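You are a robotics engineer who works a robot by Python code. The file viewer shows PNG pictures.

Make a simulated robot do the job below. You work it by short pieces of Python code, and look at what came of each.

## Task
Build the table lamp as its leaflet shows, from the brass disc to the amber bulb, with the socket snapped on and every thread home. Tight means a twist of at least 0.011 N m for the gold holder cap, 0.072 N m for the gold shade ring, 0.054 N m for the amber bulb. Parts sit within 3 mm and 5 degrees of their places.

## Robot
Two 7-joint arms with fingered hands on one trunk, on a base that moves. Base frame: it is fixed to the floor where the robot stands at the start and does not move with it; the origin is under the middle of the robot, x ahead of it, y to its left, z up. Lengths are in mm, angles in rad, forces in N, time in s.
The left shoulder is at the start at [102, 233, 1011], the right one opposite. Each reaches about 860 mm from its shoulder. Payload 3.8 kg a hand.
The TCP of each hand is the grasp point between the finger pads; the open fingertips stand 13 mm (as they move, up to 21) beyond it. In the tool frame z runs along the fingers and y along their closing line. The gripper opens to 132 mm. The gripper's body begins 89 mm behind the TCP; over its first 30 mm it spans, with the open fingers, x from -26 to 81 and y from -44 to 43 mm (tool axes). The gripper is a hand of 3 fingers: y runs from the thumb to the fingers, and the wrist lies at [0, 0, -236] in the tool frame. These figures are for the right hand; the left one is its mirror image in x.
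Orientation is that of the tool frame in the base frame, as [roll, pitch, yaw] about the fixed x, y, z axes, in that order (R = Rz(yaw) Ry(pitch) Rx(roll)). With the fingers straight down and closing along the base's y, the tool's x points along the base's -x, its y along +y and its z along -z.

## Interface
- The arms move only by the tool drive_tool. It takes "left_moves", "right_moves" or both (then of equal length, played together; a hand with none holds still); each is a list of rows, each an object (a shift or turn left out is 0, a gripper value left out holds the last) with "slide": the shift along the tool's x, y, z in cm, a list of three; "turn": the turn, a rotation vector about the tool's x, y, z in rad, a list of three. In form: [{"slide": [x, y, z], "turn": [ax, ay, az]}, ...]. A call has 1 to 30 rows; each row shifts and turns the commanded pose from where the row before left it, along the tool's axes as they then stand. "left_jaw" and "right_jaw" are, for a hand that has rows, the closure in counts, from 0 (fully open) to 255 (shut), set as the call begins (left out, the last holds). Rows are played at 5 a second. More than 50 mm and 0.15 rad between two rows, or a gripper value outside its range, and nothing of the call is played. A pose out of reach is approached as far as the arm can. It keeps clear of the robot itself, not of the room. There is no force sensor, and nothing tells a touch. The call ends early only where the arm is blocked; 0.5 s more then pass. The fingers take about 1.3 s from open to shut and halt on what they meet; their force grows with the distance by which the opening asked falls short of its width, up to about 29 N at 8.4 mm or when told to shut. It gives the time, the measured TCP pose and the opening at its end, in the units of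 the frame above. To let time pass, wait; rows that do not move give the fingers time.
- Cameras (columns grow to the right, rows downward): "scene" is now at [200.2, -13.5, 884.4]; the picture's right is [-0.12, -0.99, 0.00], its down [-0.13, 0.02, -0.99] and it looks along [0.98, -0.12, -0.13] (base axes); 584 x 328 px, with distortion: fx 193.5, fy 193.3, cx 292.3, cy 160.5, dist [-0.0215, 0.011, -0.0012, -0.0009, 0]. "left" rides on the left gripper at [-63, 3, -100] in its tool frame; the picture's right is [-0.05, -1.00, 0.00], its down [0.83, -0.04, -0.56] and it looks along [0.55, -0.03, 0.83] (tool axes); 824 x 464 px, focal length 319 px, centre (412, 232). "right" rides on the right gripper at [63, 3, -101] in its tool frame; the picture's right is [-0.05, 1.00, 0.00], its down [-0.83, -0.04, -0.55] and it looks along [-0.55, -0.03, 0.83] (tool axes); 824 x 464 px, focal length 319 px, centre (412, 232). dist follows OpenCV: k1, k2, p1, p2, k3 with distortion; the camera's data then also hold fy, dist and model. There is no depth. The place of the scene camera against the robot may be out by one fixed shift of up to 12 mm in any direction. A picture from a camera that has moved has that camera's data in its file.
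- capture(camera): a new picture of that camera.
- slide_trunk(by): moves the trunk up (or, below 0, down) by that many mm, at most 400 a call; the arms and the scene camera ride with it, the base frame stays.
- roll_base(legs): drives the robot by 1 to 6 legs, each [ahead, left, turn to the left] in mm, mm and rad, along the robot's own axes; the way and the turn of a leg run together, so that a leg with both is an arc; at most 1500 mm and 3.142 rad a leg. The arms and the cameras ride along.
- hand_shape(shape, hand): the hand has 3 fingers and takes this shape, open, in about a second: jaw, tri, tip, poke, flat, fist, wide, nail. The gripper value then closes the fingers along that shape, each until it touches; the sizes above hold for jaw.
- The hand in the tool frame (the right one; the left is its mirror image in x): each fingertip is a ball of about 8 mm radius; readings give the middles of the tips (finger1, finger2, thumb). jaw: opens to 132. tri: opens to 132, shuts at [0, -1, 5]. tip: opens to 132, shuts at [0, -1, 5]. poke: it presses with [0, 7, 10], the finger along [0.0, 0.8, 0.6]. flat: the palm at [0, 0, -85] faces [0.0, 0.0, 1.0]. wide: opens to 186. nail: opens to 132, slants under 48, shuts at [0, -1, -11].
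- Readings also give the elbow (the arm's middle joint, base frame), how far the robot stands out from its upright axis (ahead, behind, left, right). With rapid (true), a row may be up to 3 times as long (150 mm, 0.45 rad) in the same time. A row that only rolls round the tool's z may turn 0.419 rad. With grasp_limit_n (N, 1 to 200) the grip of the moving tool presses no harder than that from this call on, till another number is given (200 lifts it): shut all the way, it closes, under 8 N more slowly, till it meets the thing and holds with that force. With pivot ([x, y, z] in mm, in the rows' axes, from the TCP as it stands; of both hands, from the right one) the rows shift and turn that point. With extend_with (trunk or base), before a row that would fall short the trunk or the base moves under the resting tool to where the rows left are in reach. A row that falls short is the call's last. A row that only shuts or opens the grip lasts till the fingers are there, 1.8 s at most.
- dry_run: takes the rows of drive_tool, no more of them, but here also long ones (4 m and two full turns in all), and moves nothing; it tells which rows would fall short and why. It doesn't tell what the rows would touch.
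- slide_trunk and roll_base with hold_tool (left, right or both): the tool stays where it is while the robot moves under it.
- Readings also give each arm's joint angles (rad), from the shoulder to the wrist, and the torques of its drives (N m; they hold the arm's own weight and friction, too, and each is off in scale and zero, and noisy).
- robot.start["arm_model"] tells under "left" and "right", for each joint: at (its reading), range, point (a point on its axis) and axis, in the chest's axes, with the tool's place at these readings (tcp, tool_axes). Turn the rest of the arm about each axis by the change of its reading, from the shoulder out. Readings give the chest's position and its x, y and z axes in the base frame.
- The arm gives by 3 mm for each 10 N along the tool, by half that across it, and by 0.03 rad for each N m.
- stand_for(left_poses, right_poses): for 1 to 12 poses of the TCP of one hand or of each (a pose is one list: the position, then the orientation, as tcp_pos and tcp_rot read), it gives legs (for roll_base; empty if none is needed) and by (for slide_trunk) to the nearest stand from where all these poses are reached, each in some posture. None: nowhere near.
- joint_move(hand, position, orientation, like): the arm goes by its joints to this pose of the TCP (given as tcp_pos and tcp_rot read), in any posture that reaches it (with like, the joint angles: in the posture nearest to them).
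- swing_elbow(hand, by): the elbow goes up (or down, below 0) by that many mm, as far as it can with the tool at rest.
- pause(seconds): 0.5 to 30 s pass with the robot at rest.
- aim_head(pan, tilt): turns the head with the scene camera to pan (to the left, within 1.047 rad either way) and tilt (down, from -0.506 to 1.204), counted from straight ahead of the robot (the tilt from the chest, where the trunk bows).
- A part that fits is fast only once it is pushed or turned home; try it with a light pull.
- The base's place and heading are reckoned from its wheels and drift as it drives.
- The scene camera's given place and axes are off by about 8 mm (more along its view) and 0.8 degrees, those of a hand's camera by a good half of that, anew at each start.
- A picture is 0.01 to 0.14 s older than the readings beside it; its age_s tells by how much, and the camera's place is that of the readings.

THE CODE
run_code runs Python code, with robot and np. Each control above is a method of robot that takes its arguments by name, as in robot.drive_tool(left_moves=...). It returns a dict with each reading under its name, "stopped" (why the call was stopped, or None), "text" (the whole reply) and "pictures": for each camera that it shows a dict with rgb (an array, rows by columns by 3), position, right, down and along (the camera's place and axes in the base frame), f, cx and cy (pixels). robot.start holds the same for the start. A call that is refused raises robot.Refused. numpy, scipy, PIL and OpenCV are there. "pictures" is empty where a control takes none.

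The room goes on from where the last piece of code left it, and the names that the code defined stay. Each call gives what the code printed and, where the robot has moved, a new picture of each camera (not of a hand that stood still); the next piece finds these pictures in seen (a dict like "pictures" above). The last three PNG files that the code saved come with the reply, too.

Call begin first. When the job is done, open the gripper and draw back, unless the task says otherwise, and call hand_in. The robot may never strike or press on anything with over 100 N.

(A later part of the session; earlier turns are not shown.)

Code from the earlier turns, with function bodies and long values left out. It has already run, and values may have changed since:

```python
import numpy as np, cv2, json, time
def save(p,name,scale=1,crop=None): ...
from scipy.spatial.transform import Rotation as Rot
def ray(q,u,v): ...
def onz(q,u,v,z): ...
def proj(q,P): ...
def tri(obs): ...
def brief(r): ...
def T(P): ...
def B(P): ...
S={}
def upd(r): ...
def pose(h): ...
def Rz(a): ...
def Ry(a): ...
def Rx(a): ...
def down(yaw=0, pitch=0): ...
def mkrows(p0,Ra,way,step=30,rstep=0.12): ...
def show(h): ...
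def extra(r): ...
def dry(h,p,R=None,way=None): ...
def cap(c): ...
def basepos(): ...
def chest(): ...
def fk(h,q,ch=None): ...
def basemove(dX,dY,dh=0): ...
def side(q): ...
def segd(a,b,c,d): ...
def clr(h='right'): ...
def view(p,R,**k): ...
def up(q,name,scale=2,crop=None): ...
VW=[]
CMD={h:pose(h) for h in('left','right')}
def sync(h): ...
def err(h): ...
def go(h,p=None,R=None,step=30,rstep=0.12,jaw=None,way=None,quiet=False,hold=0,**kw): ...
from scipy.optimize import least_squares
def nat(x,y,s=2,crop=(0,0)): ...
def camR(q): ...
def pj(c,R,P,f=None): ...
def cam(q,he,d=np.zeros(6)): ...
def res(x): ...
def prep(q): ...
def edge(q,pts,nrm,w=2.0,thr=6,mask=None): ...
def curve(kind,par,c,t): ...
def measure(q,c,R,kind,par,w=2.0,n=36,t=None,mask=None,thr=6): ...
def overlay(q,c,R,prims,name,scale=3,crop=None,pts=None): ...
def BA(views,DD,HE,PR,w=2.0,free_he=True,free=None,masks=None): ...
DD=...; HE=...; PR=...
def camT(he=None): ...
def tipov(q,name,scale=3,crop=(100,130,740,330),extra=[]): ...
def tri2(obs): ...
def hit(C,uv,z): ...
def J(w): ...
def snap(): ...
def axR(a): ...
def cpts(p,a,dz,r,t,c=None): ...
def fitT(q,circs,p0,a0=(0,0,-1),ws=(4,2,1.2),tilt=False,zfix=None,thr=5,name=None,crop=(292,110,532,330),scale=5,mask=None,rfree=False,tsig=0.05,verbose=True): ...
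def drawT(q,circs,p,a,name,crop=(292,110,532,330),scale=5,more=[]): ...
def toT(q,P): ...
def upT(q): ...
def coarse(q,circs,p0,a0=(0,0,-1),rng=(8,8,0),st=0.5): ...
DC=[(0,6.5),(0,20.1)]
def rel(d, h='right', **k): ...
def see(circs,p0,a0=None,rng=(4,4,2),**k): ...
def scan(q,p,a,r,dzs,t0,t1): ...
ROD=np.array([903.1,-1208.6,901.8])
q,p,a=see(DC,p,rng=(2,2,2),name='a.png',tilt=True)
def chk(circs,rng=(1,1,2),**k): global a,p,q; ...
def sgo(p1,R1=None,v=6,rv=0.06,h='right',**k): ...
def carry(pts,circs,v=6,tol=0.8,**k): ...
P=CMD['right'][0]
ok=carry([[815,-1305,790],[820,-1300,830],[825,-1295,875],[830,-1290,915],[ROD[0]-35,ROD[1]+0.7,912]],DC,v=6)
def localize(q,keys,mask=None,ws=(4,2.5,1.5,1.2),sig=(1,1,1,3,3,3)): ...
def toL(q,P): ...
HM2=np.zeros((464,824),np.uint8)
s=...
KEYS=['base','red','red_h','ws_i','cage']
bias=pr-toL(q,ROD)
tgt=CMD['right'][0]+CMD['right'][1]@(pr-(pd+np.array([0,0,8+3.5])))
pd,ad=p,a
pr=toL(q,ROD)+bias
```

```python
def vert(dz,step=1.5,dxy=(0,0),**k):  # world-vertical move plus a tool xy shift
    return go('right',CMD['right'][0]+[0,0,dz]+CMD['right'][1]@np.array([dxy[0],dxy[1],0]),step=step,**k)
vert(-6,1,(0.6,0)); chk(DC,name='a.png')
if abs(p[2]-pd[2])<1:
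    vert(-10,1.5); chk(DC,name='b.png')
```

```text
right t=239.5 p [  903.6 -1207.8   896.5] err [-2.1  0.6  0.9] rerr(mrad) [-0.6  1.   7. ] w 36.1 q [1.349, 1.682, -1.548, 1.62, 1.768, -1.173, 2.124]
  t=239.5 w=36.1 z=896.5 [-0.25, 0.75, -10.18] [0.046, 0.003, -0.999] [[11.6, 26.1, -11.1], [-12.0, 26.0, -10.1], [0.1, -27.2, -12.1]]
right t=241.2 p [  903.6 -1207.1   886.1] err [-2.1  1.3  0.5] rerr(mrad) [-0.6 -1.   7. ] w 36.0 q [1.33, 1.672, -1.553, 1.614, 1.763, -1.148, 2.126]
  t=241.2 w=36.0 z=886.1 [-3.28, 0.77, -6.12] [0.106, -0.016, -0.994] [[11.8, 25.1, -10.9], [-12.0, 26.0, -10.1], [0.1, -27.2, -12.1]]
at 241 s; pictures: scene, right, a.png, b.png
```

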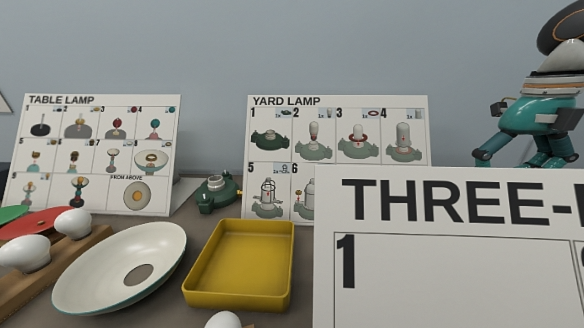

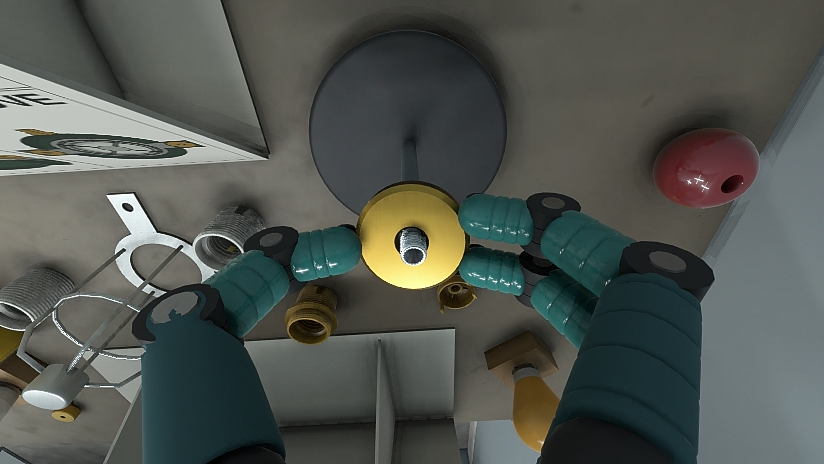

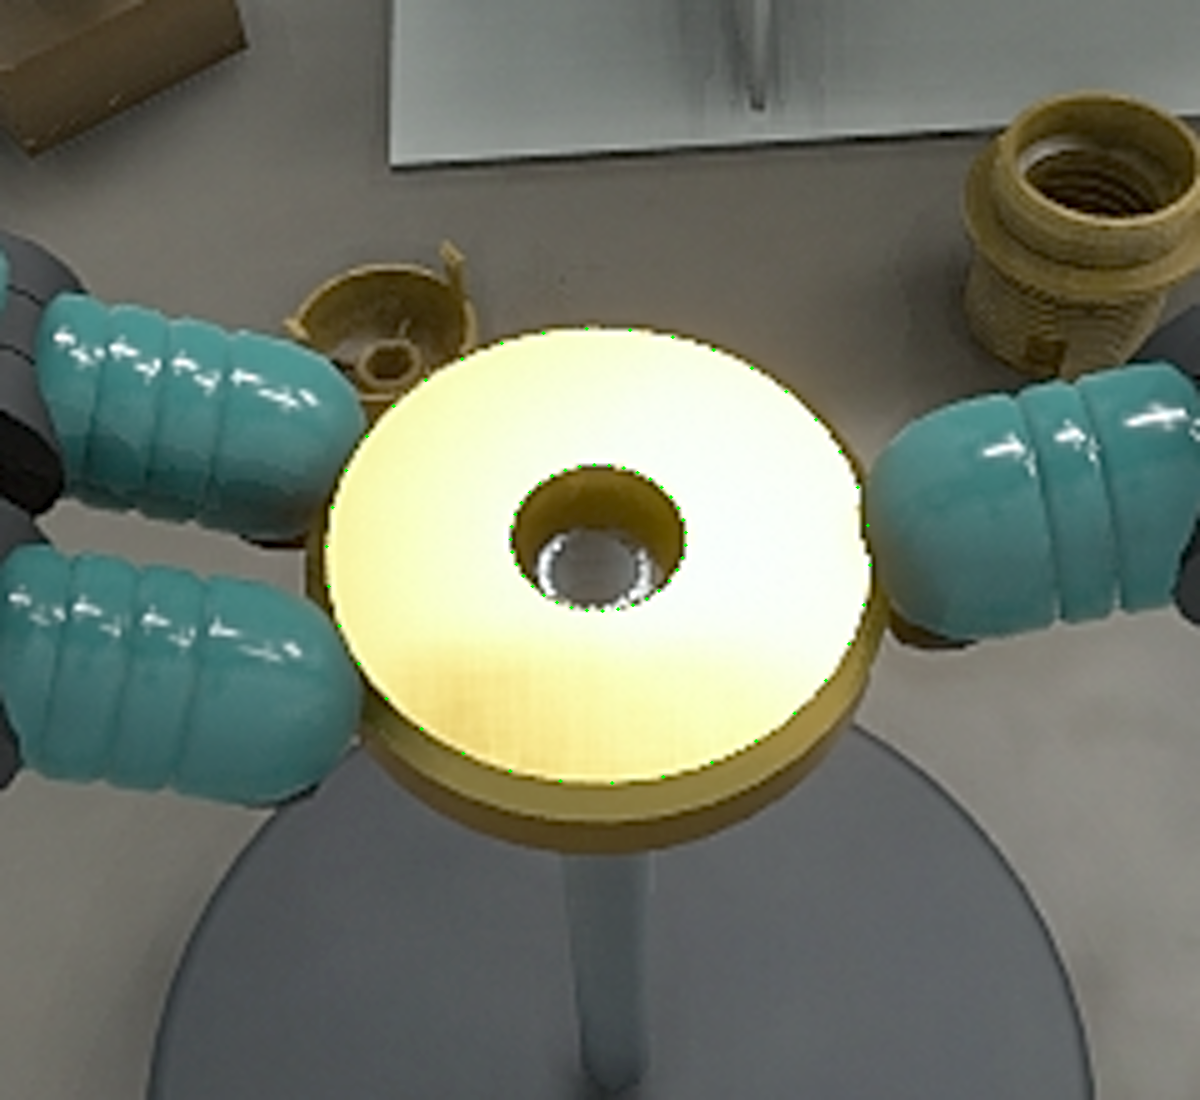

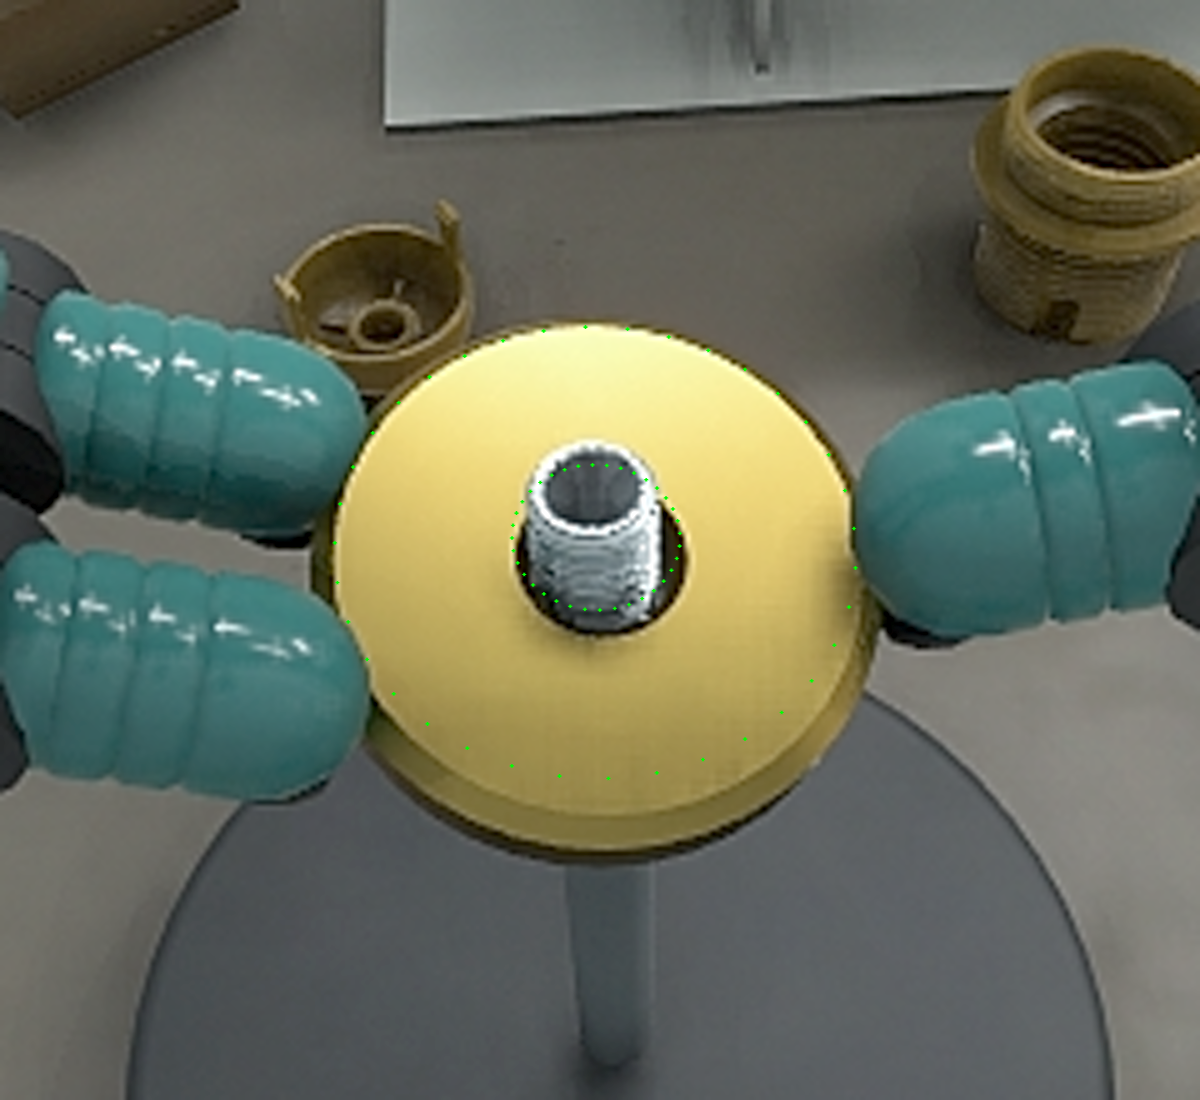

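```python
RC=[(0,3.55),(0,4.46,110,250)]
localize(q,KEYS); pl=toL(q,ROD); print('pred',pl)
pr=coarse(q,RC,pl,upT(q),(3,3,0)); pr,_=fitT(q,RC,pr,upT(q),ws=(1.5,1.2),zfix=pl[2])
pr2,_=fitT(q,RC,pr,upT(q),ws=(1.5,1.2))
p,a=fitT(q,[(0,20.1),(-2,22,-60,60)],[0,0.7,-9.5],(0.22,0,-1),ws=(4,2,1.2),tilt=True,tsig=0.3,name='a.png')
```

```text
loc [ 0.6 -0.7  0.   0.8 -3.2 -0.5] [('base', 48, 0.36), ('red', 30, 0.48), ('red_h', 20, 0.32), ('cage', 20, 0.32)]
pred [ -1.    1.2 -15.6]
  fit p [-0.46, 1.16, -15.64] axis [0.001, 0.026, -1.0] r  [(0, 60, 0.3), (1, 13, 0.41)]
  fit p [-2.17, 1.09, -13.48] axis [0.001, 0.026, -1.0] r  [(0, 60, 0.23), (1, 10, 0.36)]
  fit p [-0.44, 0.45, -7.31] axis [0.218, -0.068, -0.974] r  [(0, 56, 0.22), (1, 22, 0.34)]
at 241 s; pictures: a.png
```

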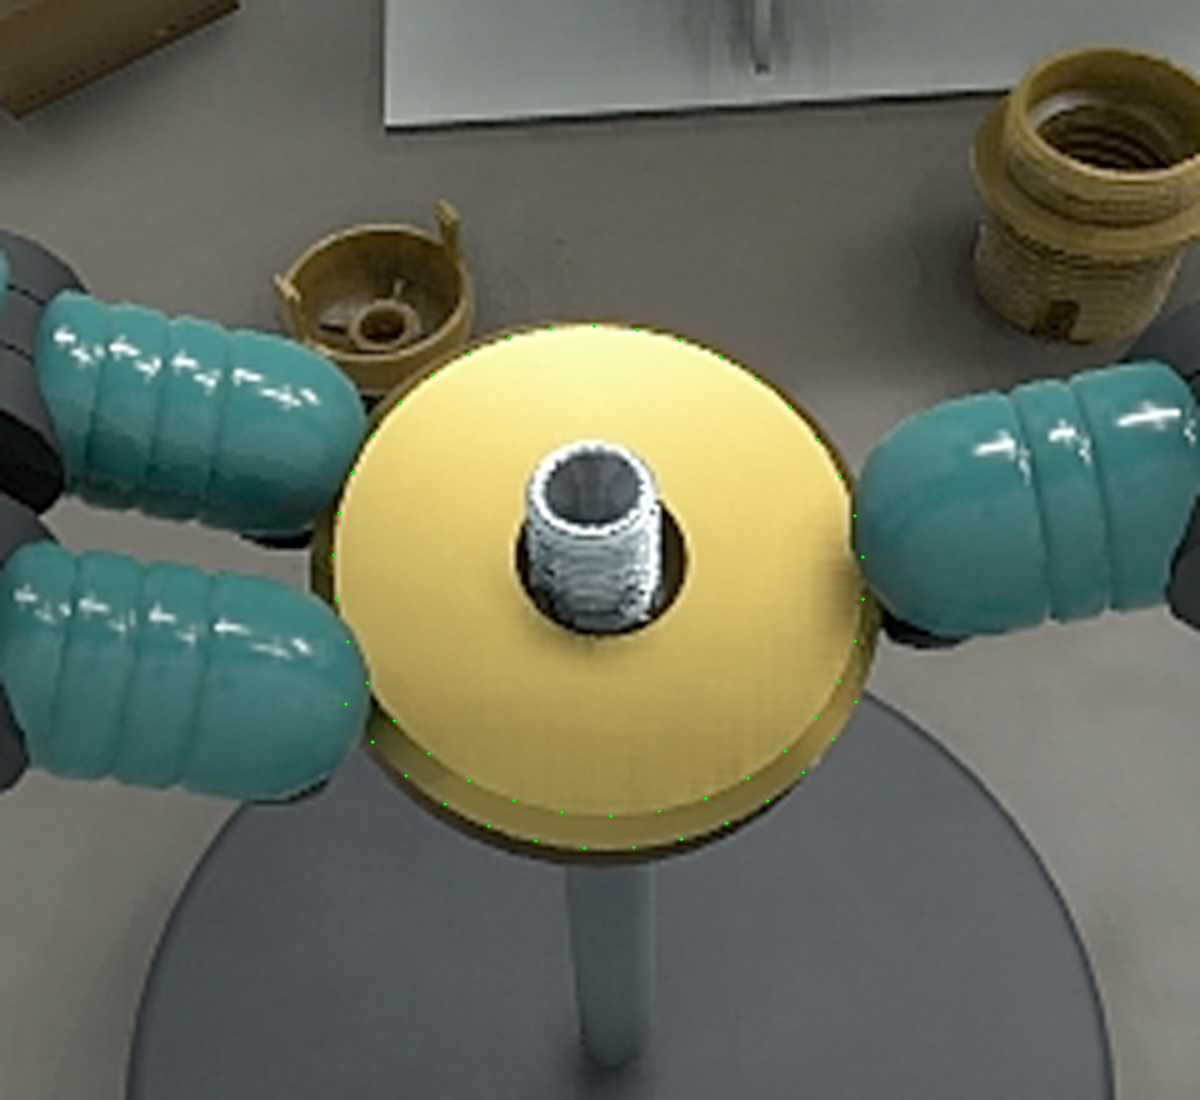

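```python
vert(-55,5,(0,0.3))
q=snap(); up(q,'a.png',3,(262,60,562,420))
go('right',jaw=J(60),grasp_limit_n=200,hold=2)
upd(robot.pause(seconds=1))
q=snap(); up(q,'b.png',3,(262,60,562,420))
vert(100,10)
```

```text
right t=243.9 p [  904.3 -1207.7   831.3] err [-1.4  1.   0.7] rerr(mrad) [-1.6 -1.   6. ] w 35.2 q [1.293, 1.606, -1.641, 1.573, 1.747, -1.014, 2.133]
right t=245.9 p [  906.  -1208.3   832.1] err [0.4 0.4 1.5] rerr(mrad) [-1.6  1.   6. ] w 59.9 q [1.292, 1.602, -1.641, 1.571, 1.749, -1.014, 2.131]
right t=249.4 p [  905.3 -1207.6   930. ] err [-0.4  1.1 -0.6] rerr(mrad) [-1.6  1.   6. ] w 60.1 q [1.419, 1.73, -1.529, 1.639, 1.785, -1.255, 2.119]
at 249 s; pictures: scene, right, a.png, b.png
```

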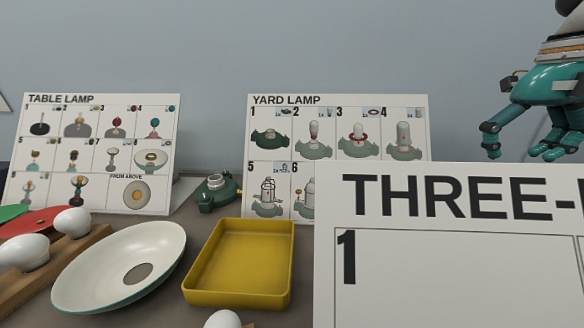

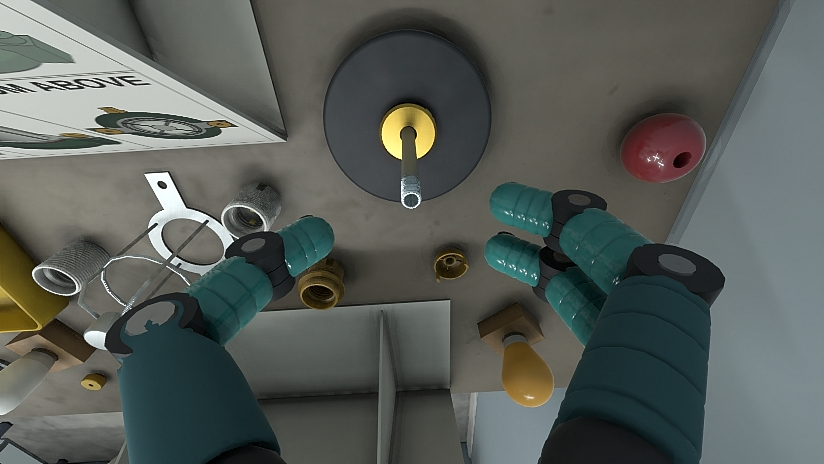

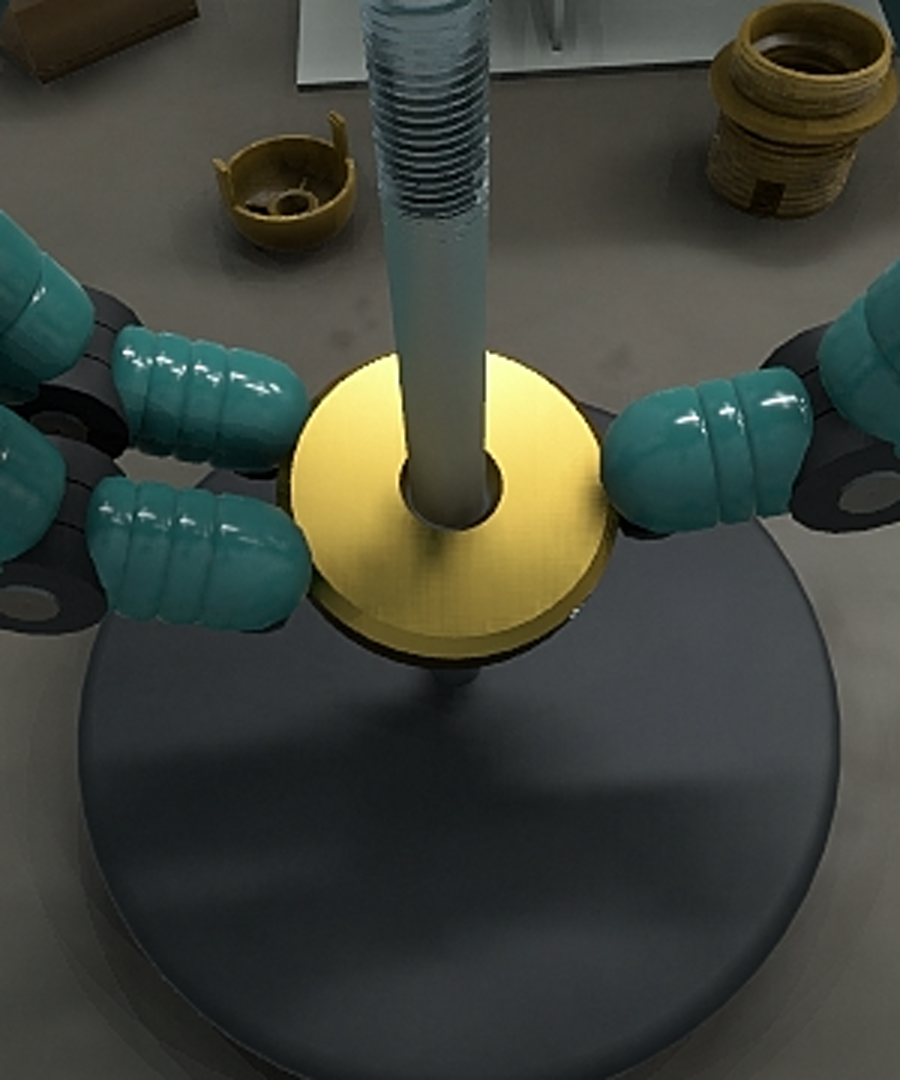

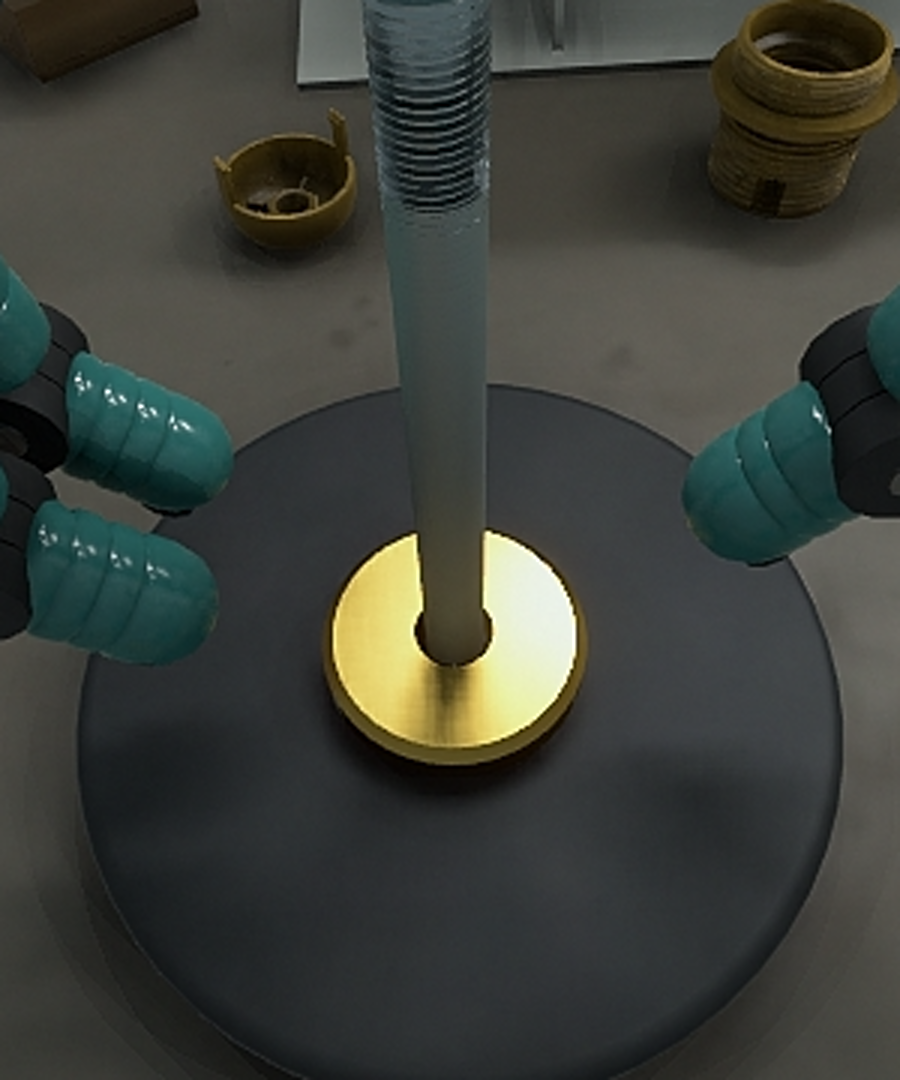

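```python
q=snap(); 
P=np.array([ROD[0],ROD[1],792.]); pp=coarse(q,[(0,20.1)],toT(q,P),upT(q),(3,3,5)); pp,aa=fitT(q,[(0,20.1,-150,150)],pp,upT(q),ws=(2,1.2)); print('disc top',q['tp']+q['tR']@pp)
go('right',[890,-1290,960],down(-np.pi),step=20,quiet=True)
r=upd(robot.hand_shape(shape='jaw',hand='right'))
RED=np.array([877.8,-1416.3,807.8])
go('right',[880,-1350,940],down(-np.pi/2),step=20,jaw=J(80)); clr()
go('right',[RED[0]-1,RED[1]+0,860],step=10); clr()
BC=[(0,6.3),(-25,-27.7)]
q,p,a=see(BC,toT(snap(),RED),name='a.png',crop=(292,180,532,400))
```

```text
fit p [-2.63, -2.5, 135.77] axis [-0.001, 0.027, -1.0] r  [(0, 52, 0.17)]
disc top [  902.5 -1208.7   794.2]
right t=255.0 p [  880.8 -1348.5   941.1] err [0.8 1.5 1.1] rerr(mrad) [3.  1.6 8.2] w 79.0 q [1.229, 1.909, -1.496, 1.431, 1.972, -1.216, 0.094]
   elbow [  596.8 -1350.7  1270.4] wrist [  880.7 -1348.5  1176.8] leaflet d: upper 235 fore 233 hand 246 chest [ 330.9 -865.  1176.3]
right t=257.6 p [  874.8 -1417.1   859.1] err [-2.  -0.8 -0.9] rerr(mrad) [3.  3.6 5.2] w 79.0 q [1.037, 1.787, -1.593, 1.176, 2.162, -1.03, -0.18]
   elbow [  621.2 -1346.   1236.6] wrist [  876.  -1415.3  1096.4] leaflet d: upper 208 fore 206 hand 276 chest [ 330.9 -865.1 1176.3]
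  fit p [0.63, 2.5, 50.01] axis [0.003, -0.004, -1.0] r  [(0, 60, 0.3), (1, 53, 0.4)]
  world [  877.2 -1416.3   809.1]
at 258 s; pictures: scene, right, a.png
```

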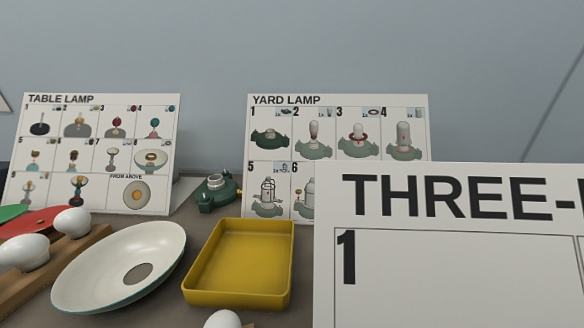

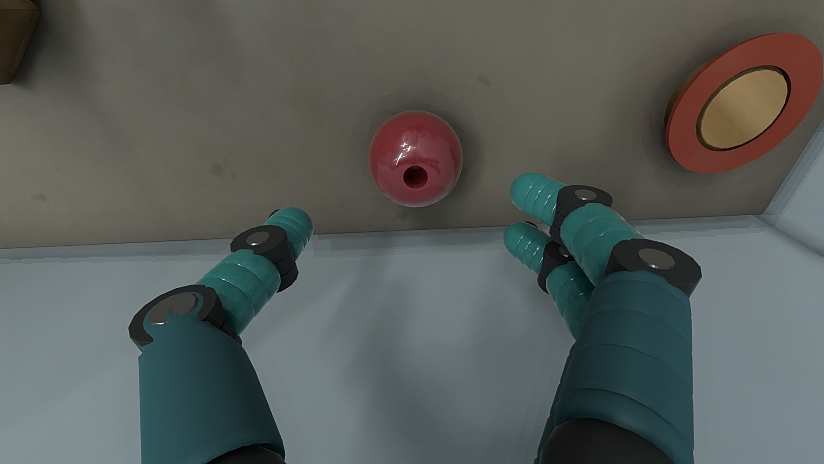

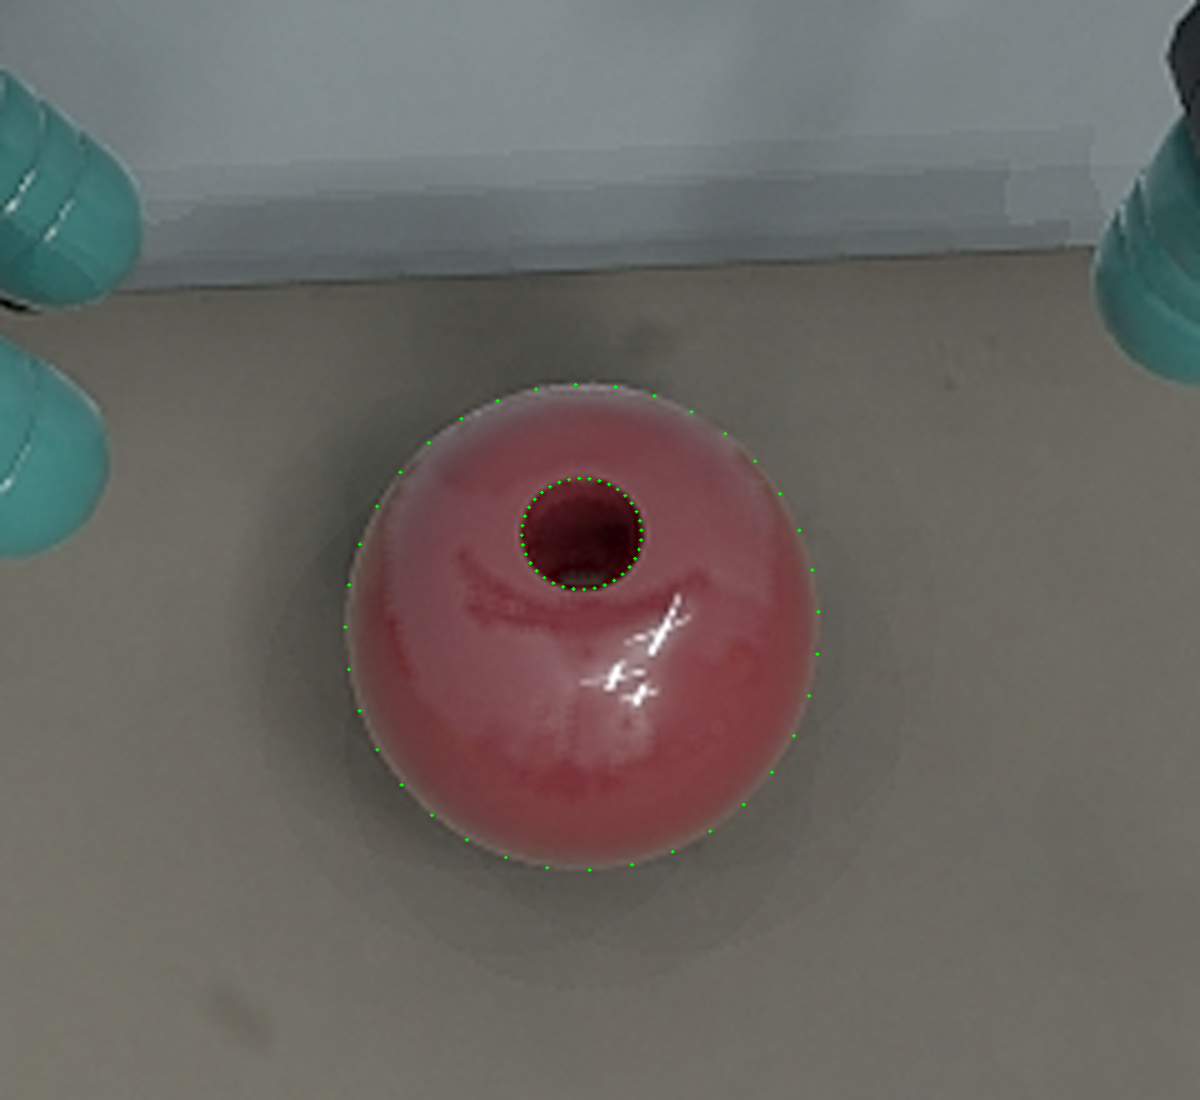

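```python
BC=[(0,6.4),(-24,-28)]
rel([p[0],p[1]-1,p[2]-5],step=6); clr()
q,p,a=see(BC,[0,1,5],rng=(4,4,3))
if abs(p[0])<3 and abs(p[1]-1)<3:
    rel([p[0],p[1]-1,p[2]+20],step=4); clr()
    q,p,a=see(BC,[0,1,-20],rng=(3,3,2),name='a.png',crop=(292,90,532,320))
```

```text
right t=259.7 p [  877.8 -1414.1   815.7] err [-0.5  1.5  0.7] rerr(mrad) [1.  3.6 5.2] w 79.0 q [0.96, 1.695, -1.6, 1.11, 2.204, -0.951, -0.206]
   elbow [  636.4 -1340.1  1210.9] wrist [  878.1 -1413.6  1051. ] leaflet d: upper 186 fore 182 hand 277 chest [ 330.8 -864.9 1176.3]
  fit p [-2.08, -0.61, 6.3] axis [0.001, -0.004, -1.0] r  [(0, 58, 0.42), (1, 56, 0.46)]
  world [  877.1 -1416.2   809.4]
right t=261.5 p [  877.5 -1415.    787. ] err [ 0.9  2.7 -1.7] rerr(mrad) [1.  3.6 5.2] w 79.0 q [0.909, 1.637, -1.595, 1.059, 2.232, -0.911, -0.234]
   elbow [  643.7 -1336.5  1193.1] wrist [  877.6 -1414.3  1024. ] leaflet d: upper 171 fore 167 hand 277 chest [ 330.7 -865.  1176.3]
  fit p [-0.73, 0.37, -19.72] axis [0.001, -0.004, -1.0] r  [(0, 42, 0.76), (1, 60, 0.37)]
  world [  878.  -1415.8   806.7]
at 261 s; pictures: scene, right, a.png
```

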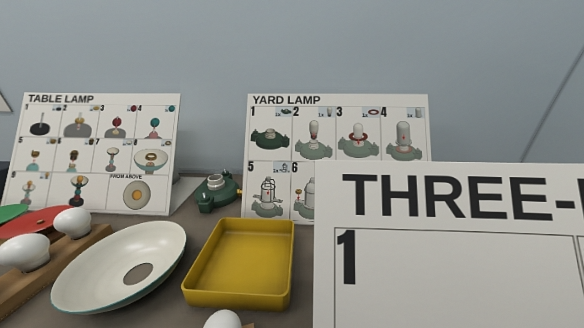

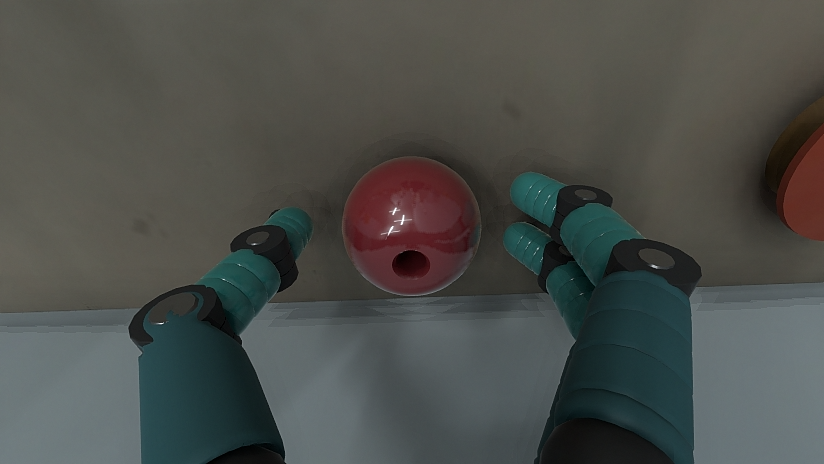

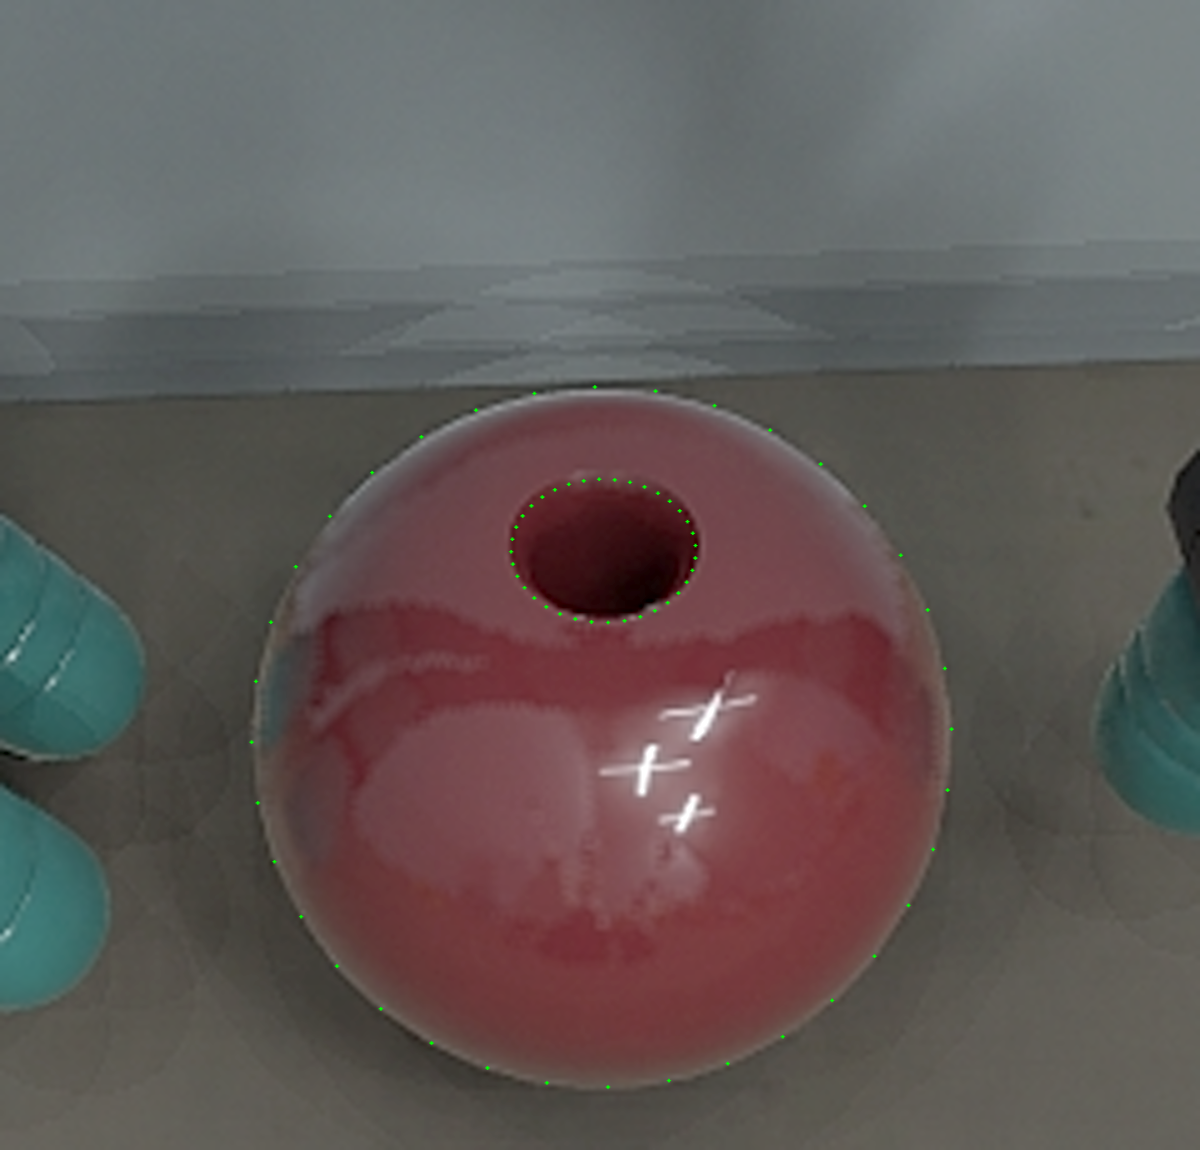

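```python
qb=q
best=[]
for dz in (-23.5,-24,-24.5,-25,-25.5):
    print(dz); fitT(qb,[(0,6.5),(dz,-28)],p,a,ws=(2,1.2))
rel([p[0],p[1]-0.8,0],quiet=True)
go('right',jaw=255,grasp_limit_n=14); upd(robot.pause(seconds=1)); print(S['right_grip_width'],S['right_fingertips'])
BC=[(0,6.5),(-24.5,-28,-50,50),(-24.5,-28,130,230)]
q=snap(); drawT(q,BC,np.array([0,0.8,-19.7]),a,'a.png',(292,90,532,320));
```

```text
-23.5
  fit p [-0.63, 0.4, -19.64] axis [0.001, -0.004, -1.0] r  [(0, 33, 0.78), (1, 44, 0.51)]
-24
  fit p [-0.72, 0.36, -19.75] axis [0.001, -0.004, -1.0] r  [(0, 43, 0.72), (1, 60, 0.4)]
-24.5
  fit p [-0.71, 0.33, -20.2] axis [0.001, -0.004, -1.0] r  [(0, 52, 0.4), (1, 60, 0.33)]
-25
  fit p [-0.67, 0.33, -20.52] axis [0.001, -0.004, -1.0] r  [(0, 54, 0.31), (1, 60, 0.22)]
-25.5
  fit p [-0.74, 0.33, -20.52] axis [0.001, -0.004, -1.0] r  [(0, 54, 0.34), (1, 49, 0.39)]
right t=263.9 p [  876.3 -1416.3   787.7] err [ 0.1  2.2 -1. ] rerr(mrad) [1.  3.6 5.2] w 47.4 q [0.908, 1.637, -1.595, 1.056, 2.236, -0.913, -0.237]
47.4 [[12.0, 30.5, 4.8], [-12.1, 31.5, 5.1], [0.2, -33.1, 4.1]]
at 265 s; pictures: scene, right, a.png
```

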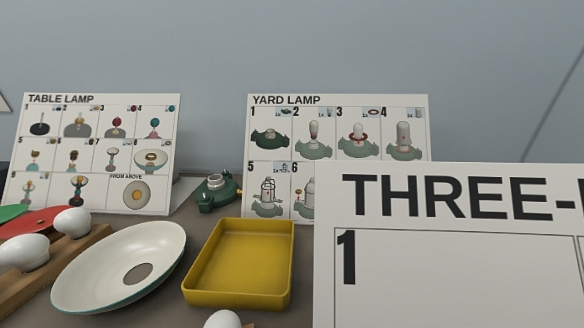

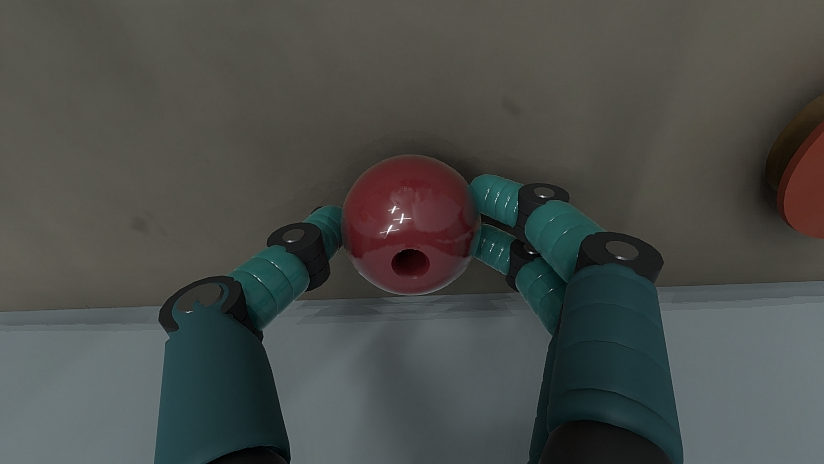

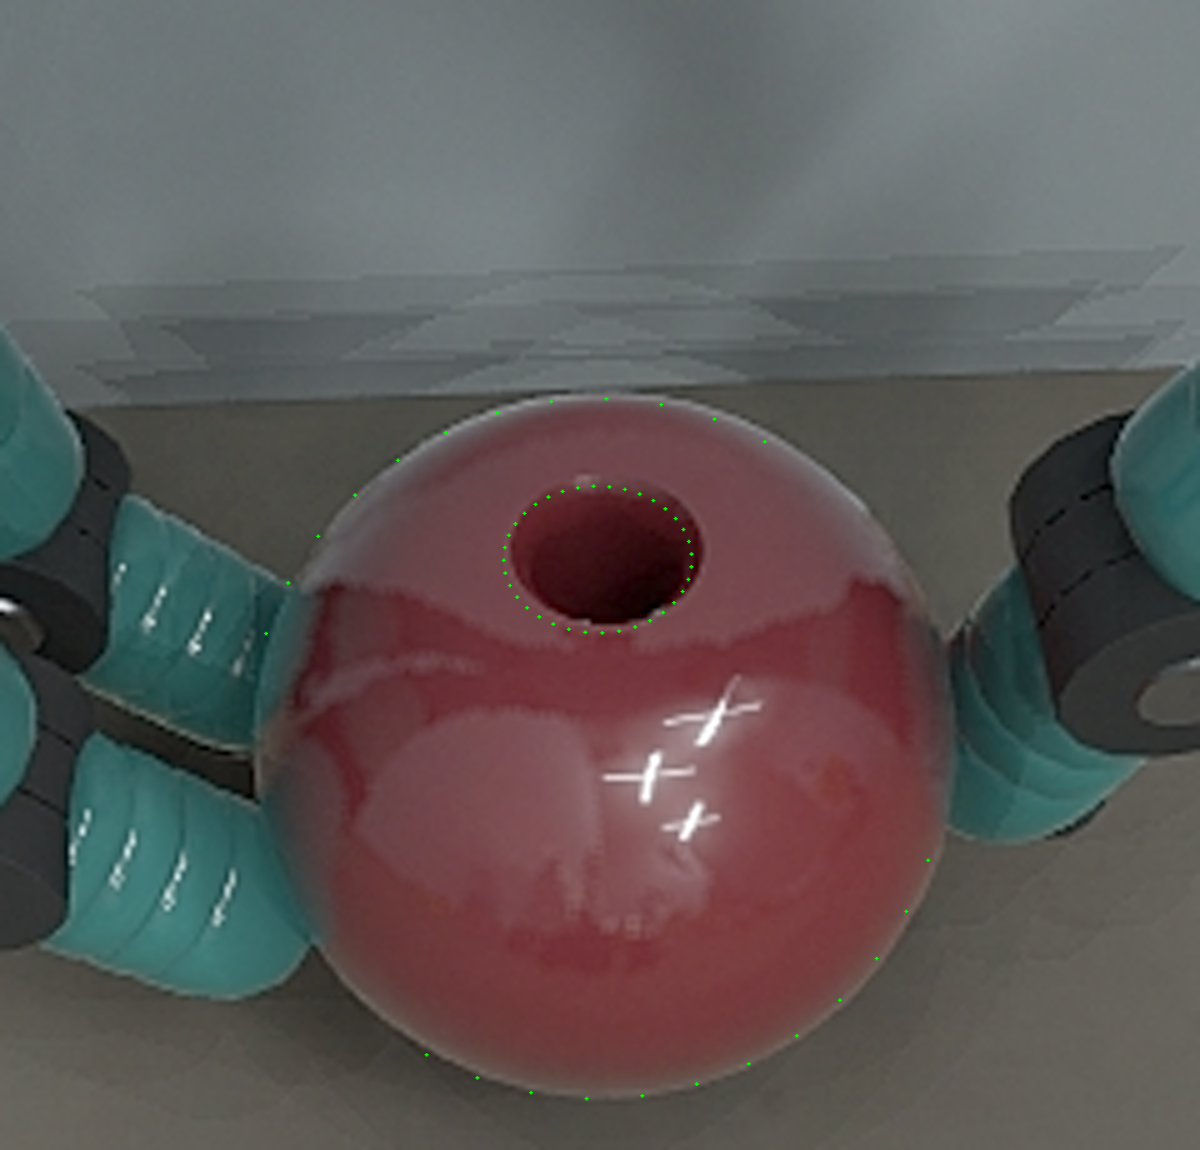

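```python
BC=[(0,6.5),(-25,-28)]
p=np.array([-0.1,0.1,-20.5]); chk(BC,rng=(1,1,1))
ok=carry([CMD['right'][0]+[0,0,10],[878,-1400,840],[885,-1340,942]],BC,v=10)
if ok:
    ok=carry([[ROD[0],ROD[1]+42*-1,942]],BC,v=10); clr()
    pd,ad=p,a
    pr=coarse(q,RC,toT(q,ROD),upT(q),(4,4,0)); print(toT(q,ROD))
    pr,ar=fitT(q,RC,pr,upT(q),ws=(1.5,1.2),zfix=pr[2])
    drawT(q,BC,pd,ad,'a.png',(292,130,532,450),3.5,more=[(RC,pr,upT(q))]);
```

```text
t=264.9 w=47.4 z=787.9 [0.35, 0.2, -21.16] [0.002, -0.002, -1.0] [[12.0, 30.5, 4.8], [-12.1, 31.5, 5.1], [0.2, -33.1, 4.1]]
  t=265.9 w=47.4 z=797.8 [0.34, 0.21, -21.12] [0.002, -0.001, -1.0] [[12.0, 30.5, 4.8], [-12.1, 31.5, 5.1], [0.2, -33.1, 4.1]]
  t=268.1 w=47.4 z=839.9 [-0.71, 0.16, -19.76] [-0.006, 0.001, -1.0] [[12.0, 30.5, 4.8], [-12.1, 31.5, 5.1], [0.2, -33.1, 4.1]]
creep
at 268 s; pictures: scene, right
```

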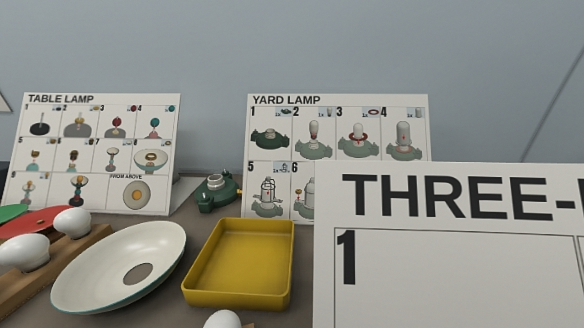

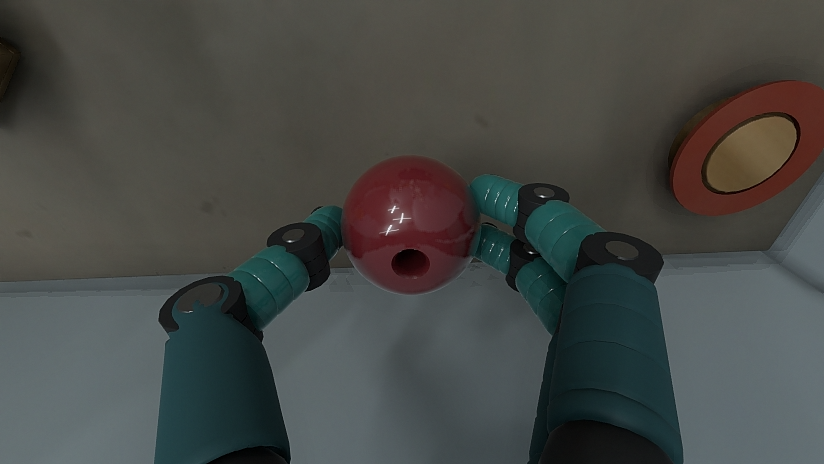

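```python
ok=carry([[885,-1340,942],[ROD[0],ROD[1]-42,942]],BC,v=10,tol=2.5); clr()
if ok:
    pd,ad=fitT(q,BC,p,a,ws=(2,1.2),zfix=-20.3,tilt=True)
    pr=coarse(q,RC,toT(q,ROD),upT(q),(4,4,0)); print(toT(q,ROD))
    pr,ar=fitT(q,RC,pr,upT(q),ws=(1.5,1.2),zfix=pr[2])
    drawT(q,BC,pd,ad,'a.png',(292,130,532,450),3.5,more=[(RC,pr,upT(q))]);
```

```text
t=272.2 w=47.4 z=940.6 [-0.42, 0.2, -20.2] [-0.005, -0.003, -1.0] [[12.0, 30.5, 4.8], [-12.1, 31.5, 5.1], [0.2, -33.1, 4.1]]
  t=275.7 w=47.4 z=941.2 [0.16, 0.24, -20.96] [0.008, -0.002, -1.0] [[12.0, 30.5, 4.8], [-12.1, 31.5, 5.1], [0.2, -33.1, 4.1]]
   elbow [  629.8 -1338.2  1260.7] wrist [  903.5 -1250.5  1178.4] leaflet d: upper 224 fore 221 hand 248 chest [ 326.3 -869.8 1182.8]
  fit p [-0.35, 0.22, -20.32] axis [0.008, -0.0, -1.0] r  [(0, 52, 0.33), (1, 54, 0.47)]
[39.1 -0.1 39.5]
  fit p [40.69, 0.19, 39.52] axis [0.003, 0.001, -1.0] r  [(0, 60, 0.3), (1, 25, 0.32)]
at 276 s; pictures: scene, right, a.png
```

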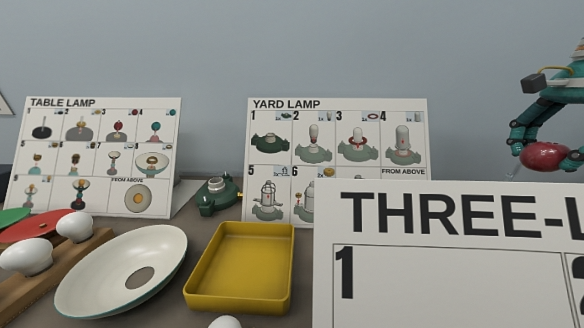

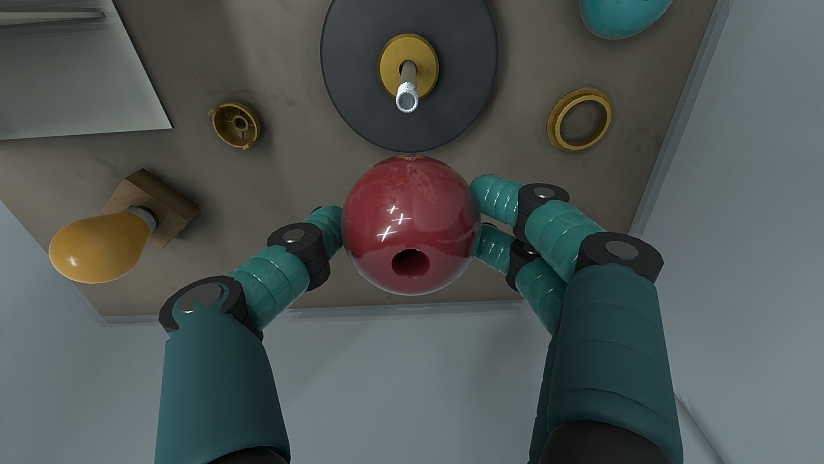

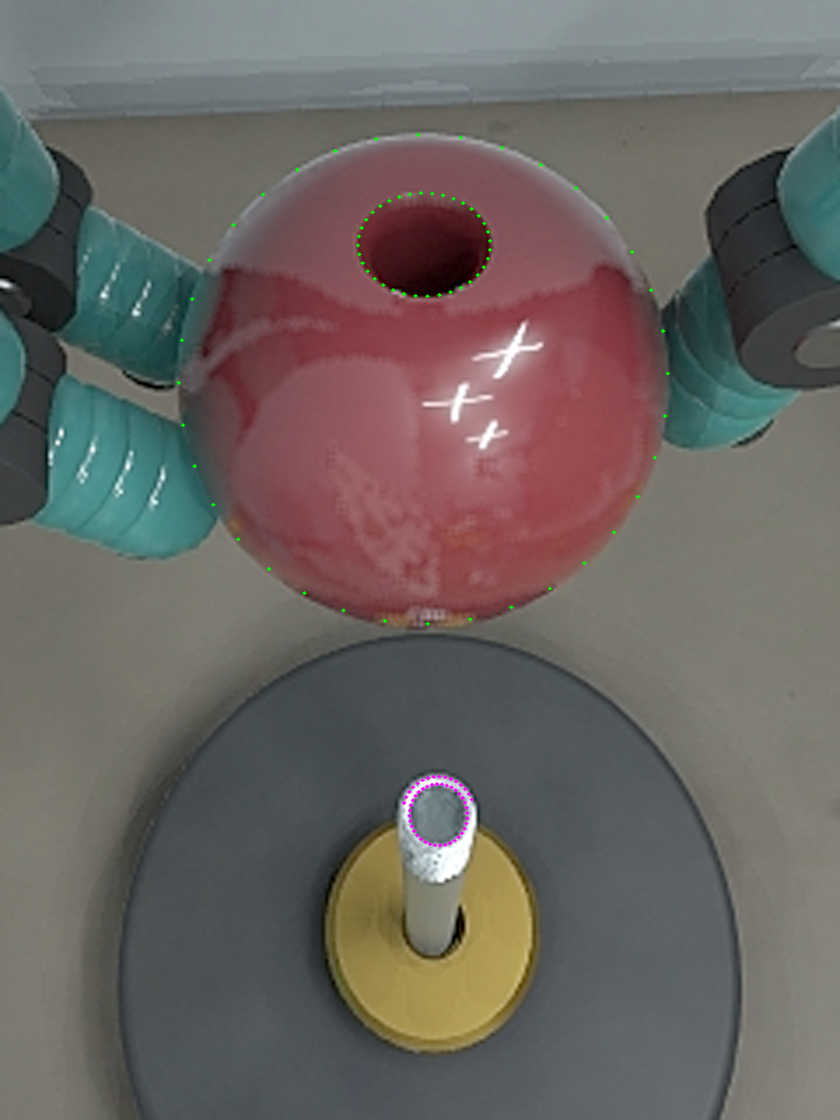

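```python
HM3=np.zeros((464,824),np.uint8); cv2.fillPoly(HM3,[np.array([[338,200],[375,150],[450,150],[485,168],[575,178],[670,250],[690,464],[150,464],[152,290],[262,225],[310,200]])],1)
KEYS=['base','ring_i','teal','cap_h','gas_o','gas_i','teal_h']
localize(q,KEYS,HM3); bias=pr-toL(q,ROD); print(bias)
bot=np.array([-0.5,0.22,29.7])
sgo(CMD['right'][0]+CMD['right'][1]@(pr-(bot+[0,0,4])),v=6); chk(BC)
localize(q,KEYS,HM3); pr=toL(q,ROD)+bias*[1,1,0]; print('rod in tool',np.round(pr,2).tolist(),toL(q,ROD))
overlay(q,*cam(q,HE,q['d']),[PR[k] for k in KEYS],'a.png',2);
```

```text
loc [ 0.9 -1.3  0.9 -0.3  5.9  0.6] [('base', 39, 0.23), ('ring_i', 36, 0.14), ('teal', 15, 0.22), ('cap_h', 20, 0.37)]
[ 0.3  0.9 -0.9]
right t=278.4 p [  902.9 -1206.8   935.9] err [-0.2  2.6 -0.3] rerr(mrad) [ 3.  -0.6  4.2] w 47.4 q [1.274, 1.71, -1.395, 1.618, 1.796, -1.269, 0.532]
  t=278.4 w=47.4 z=935.9 [-0.09, 0.23, -20.66] [0.015, 0.001, -1.0] [[12.0, 30.5, 4.8], [-12.1, 31.5, 5.1], [0.2, -33.1, 4.1]]
  loc [ 0.1 -0.8  0.4 -1.   3.   2. ] [('base', 50, 0.27), ('ring_i', 23, 0.22), ('teal', 35, 0.33), ('cap_h', 20, 0.23), ('teal_h', 20, 0.43)]
rod in tool [-0.77, 1.15, 34.46] [-1.   0.2 34.5]
at 278 s; pictures: scene, right, a.png
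```

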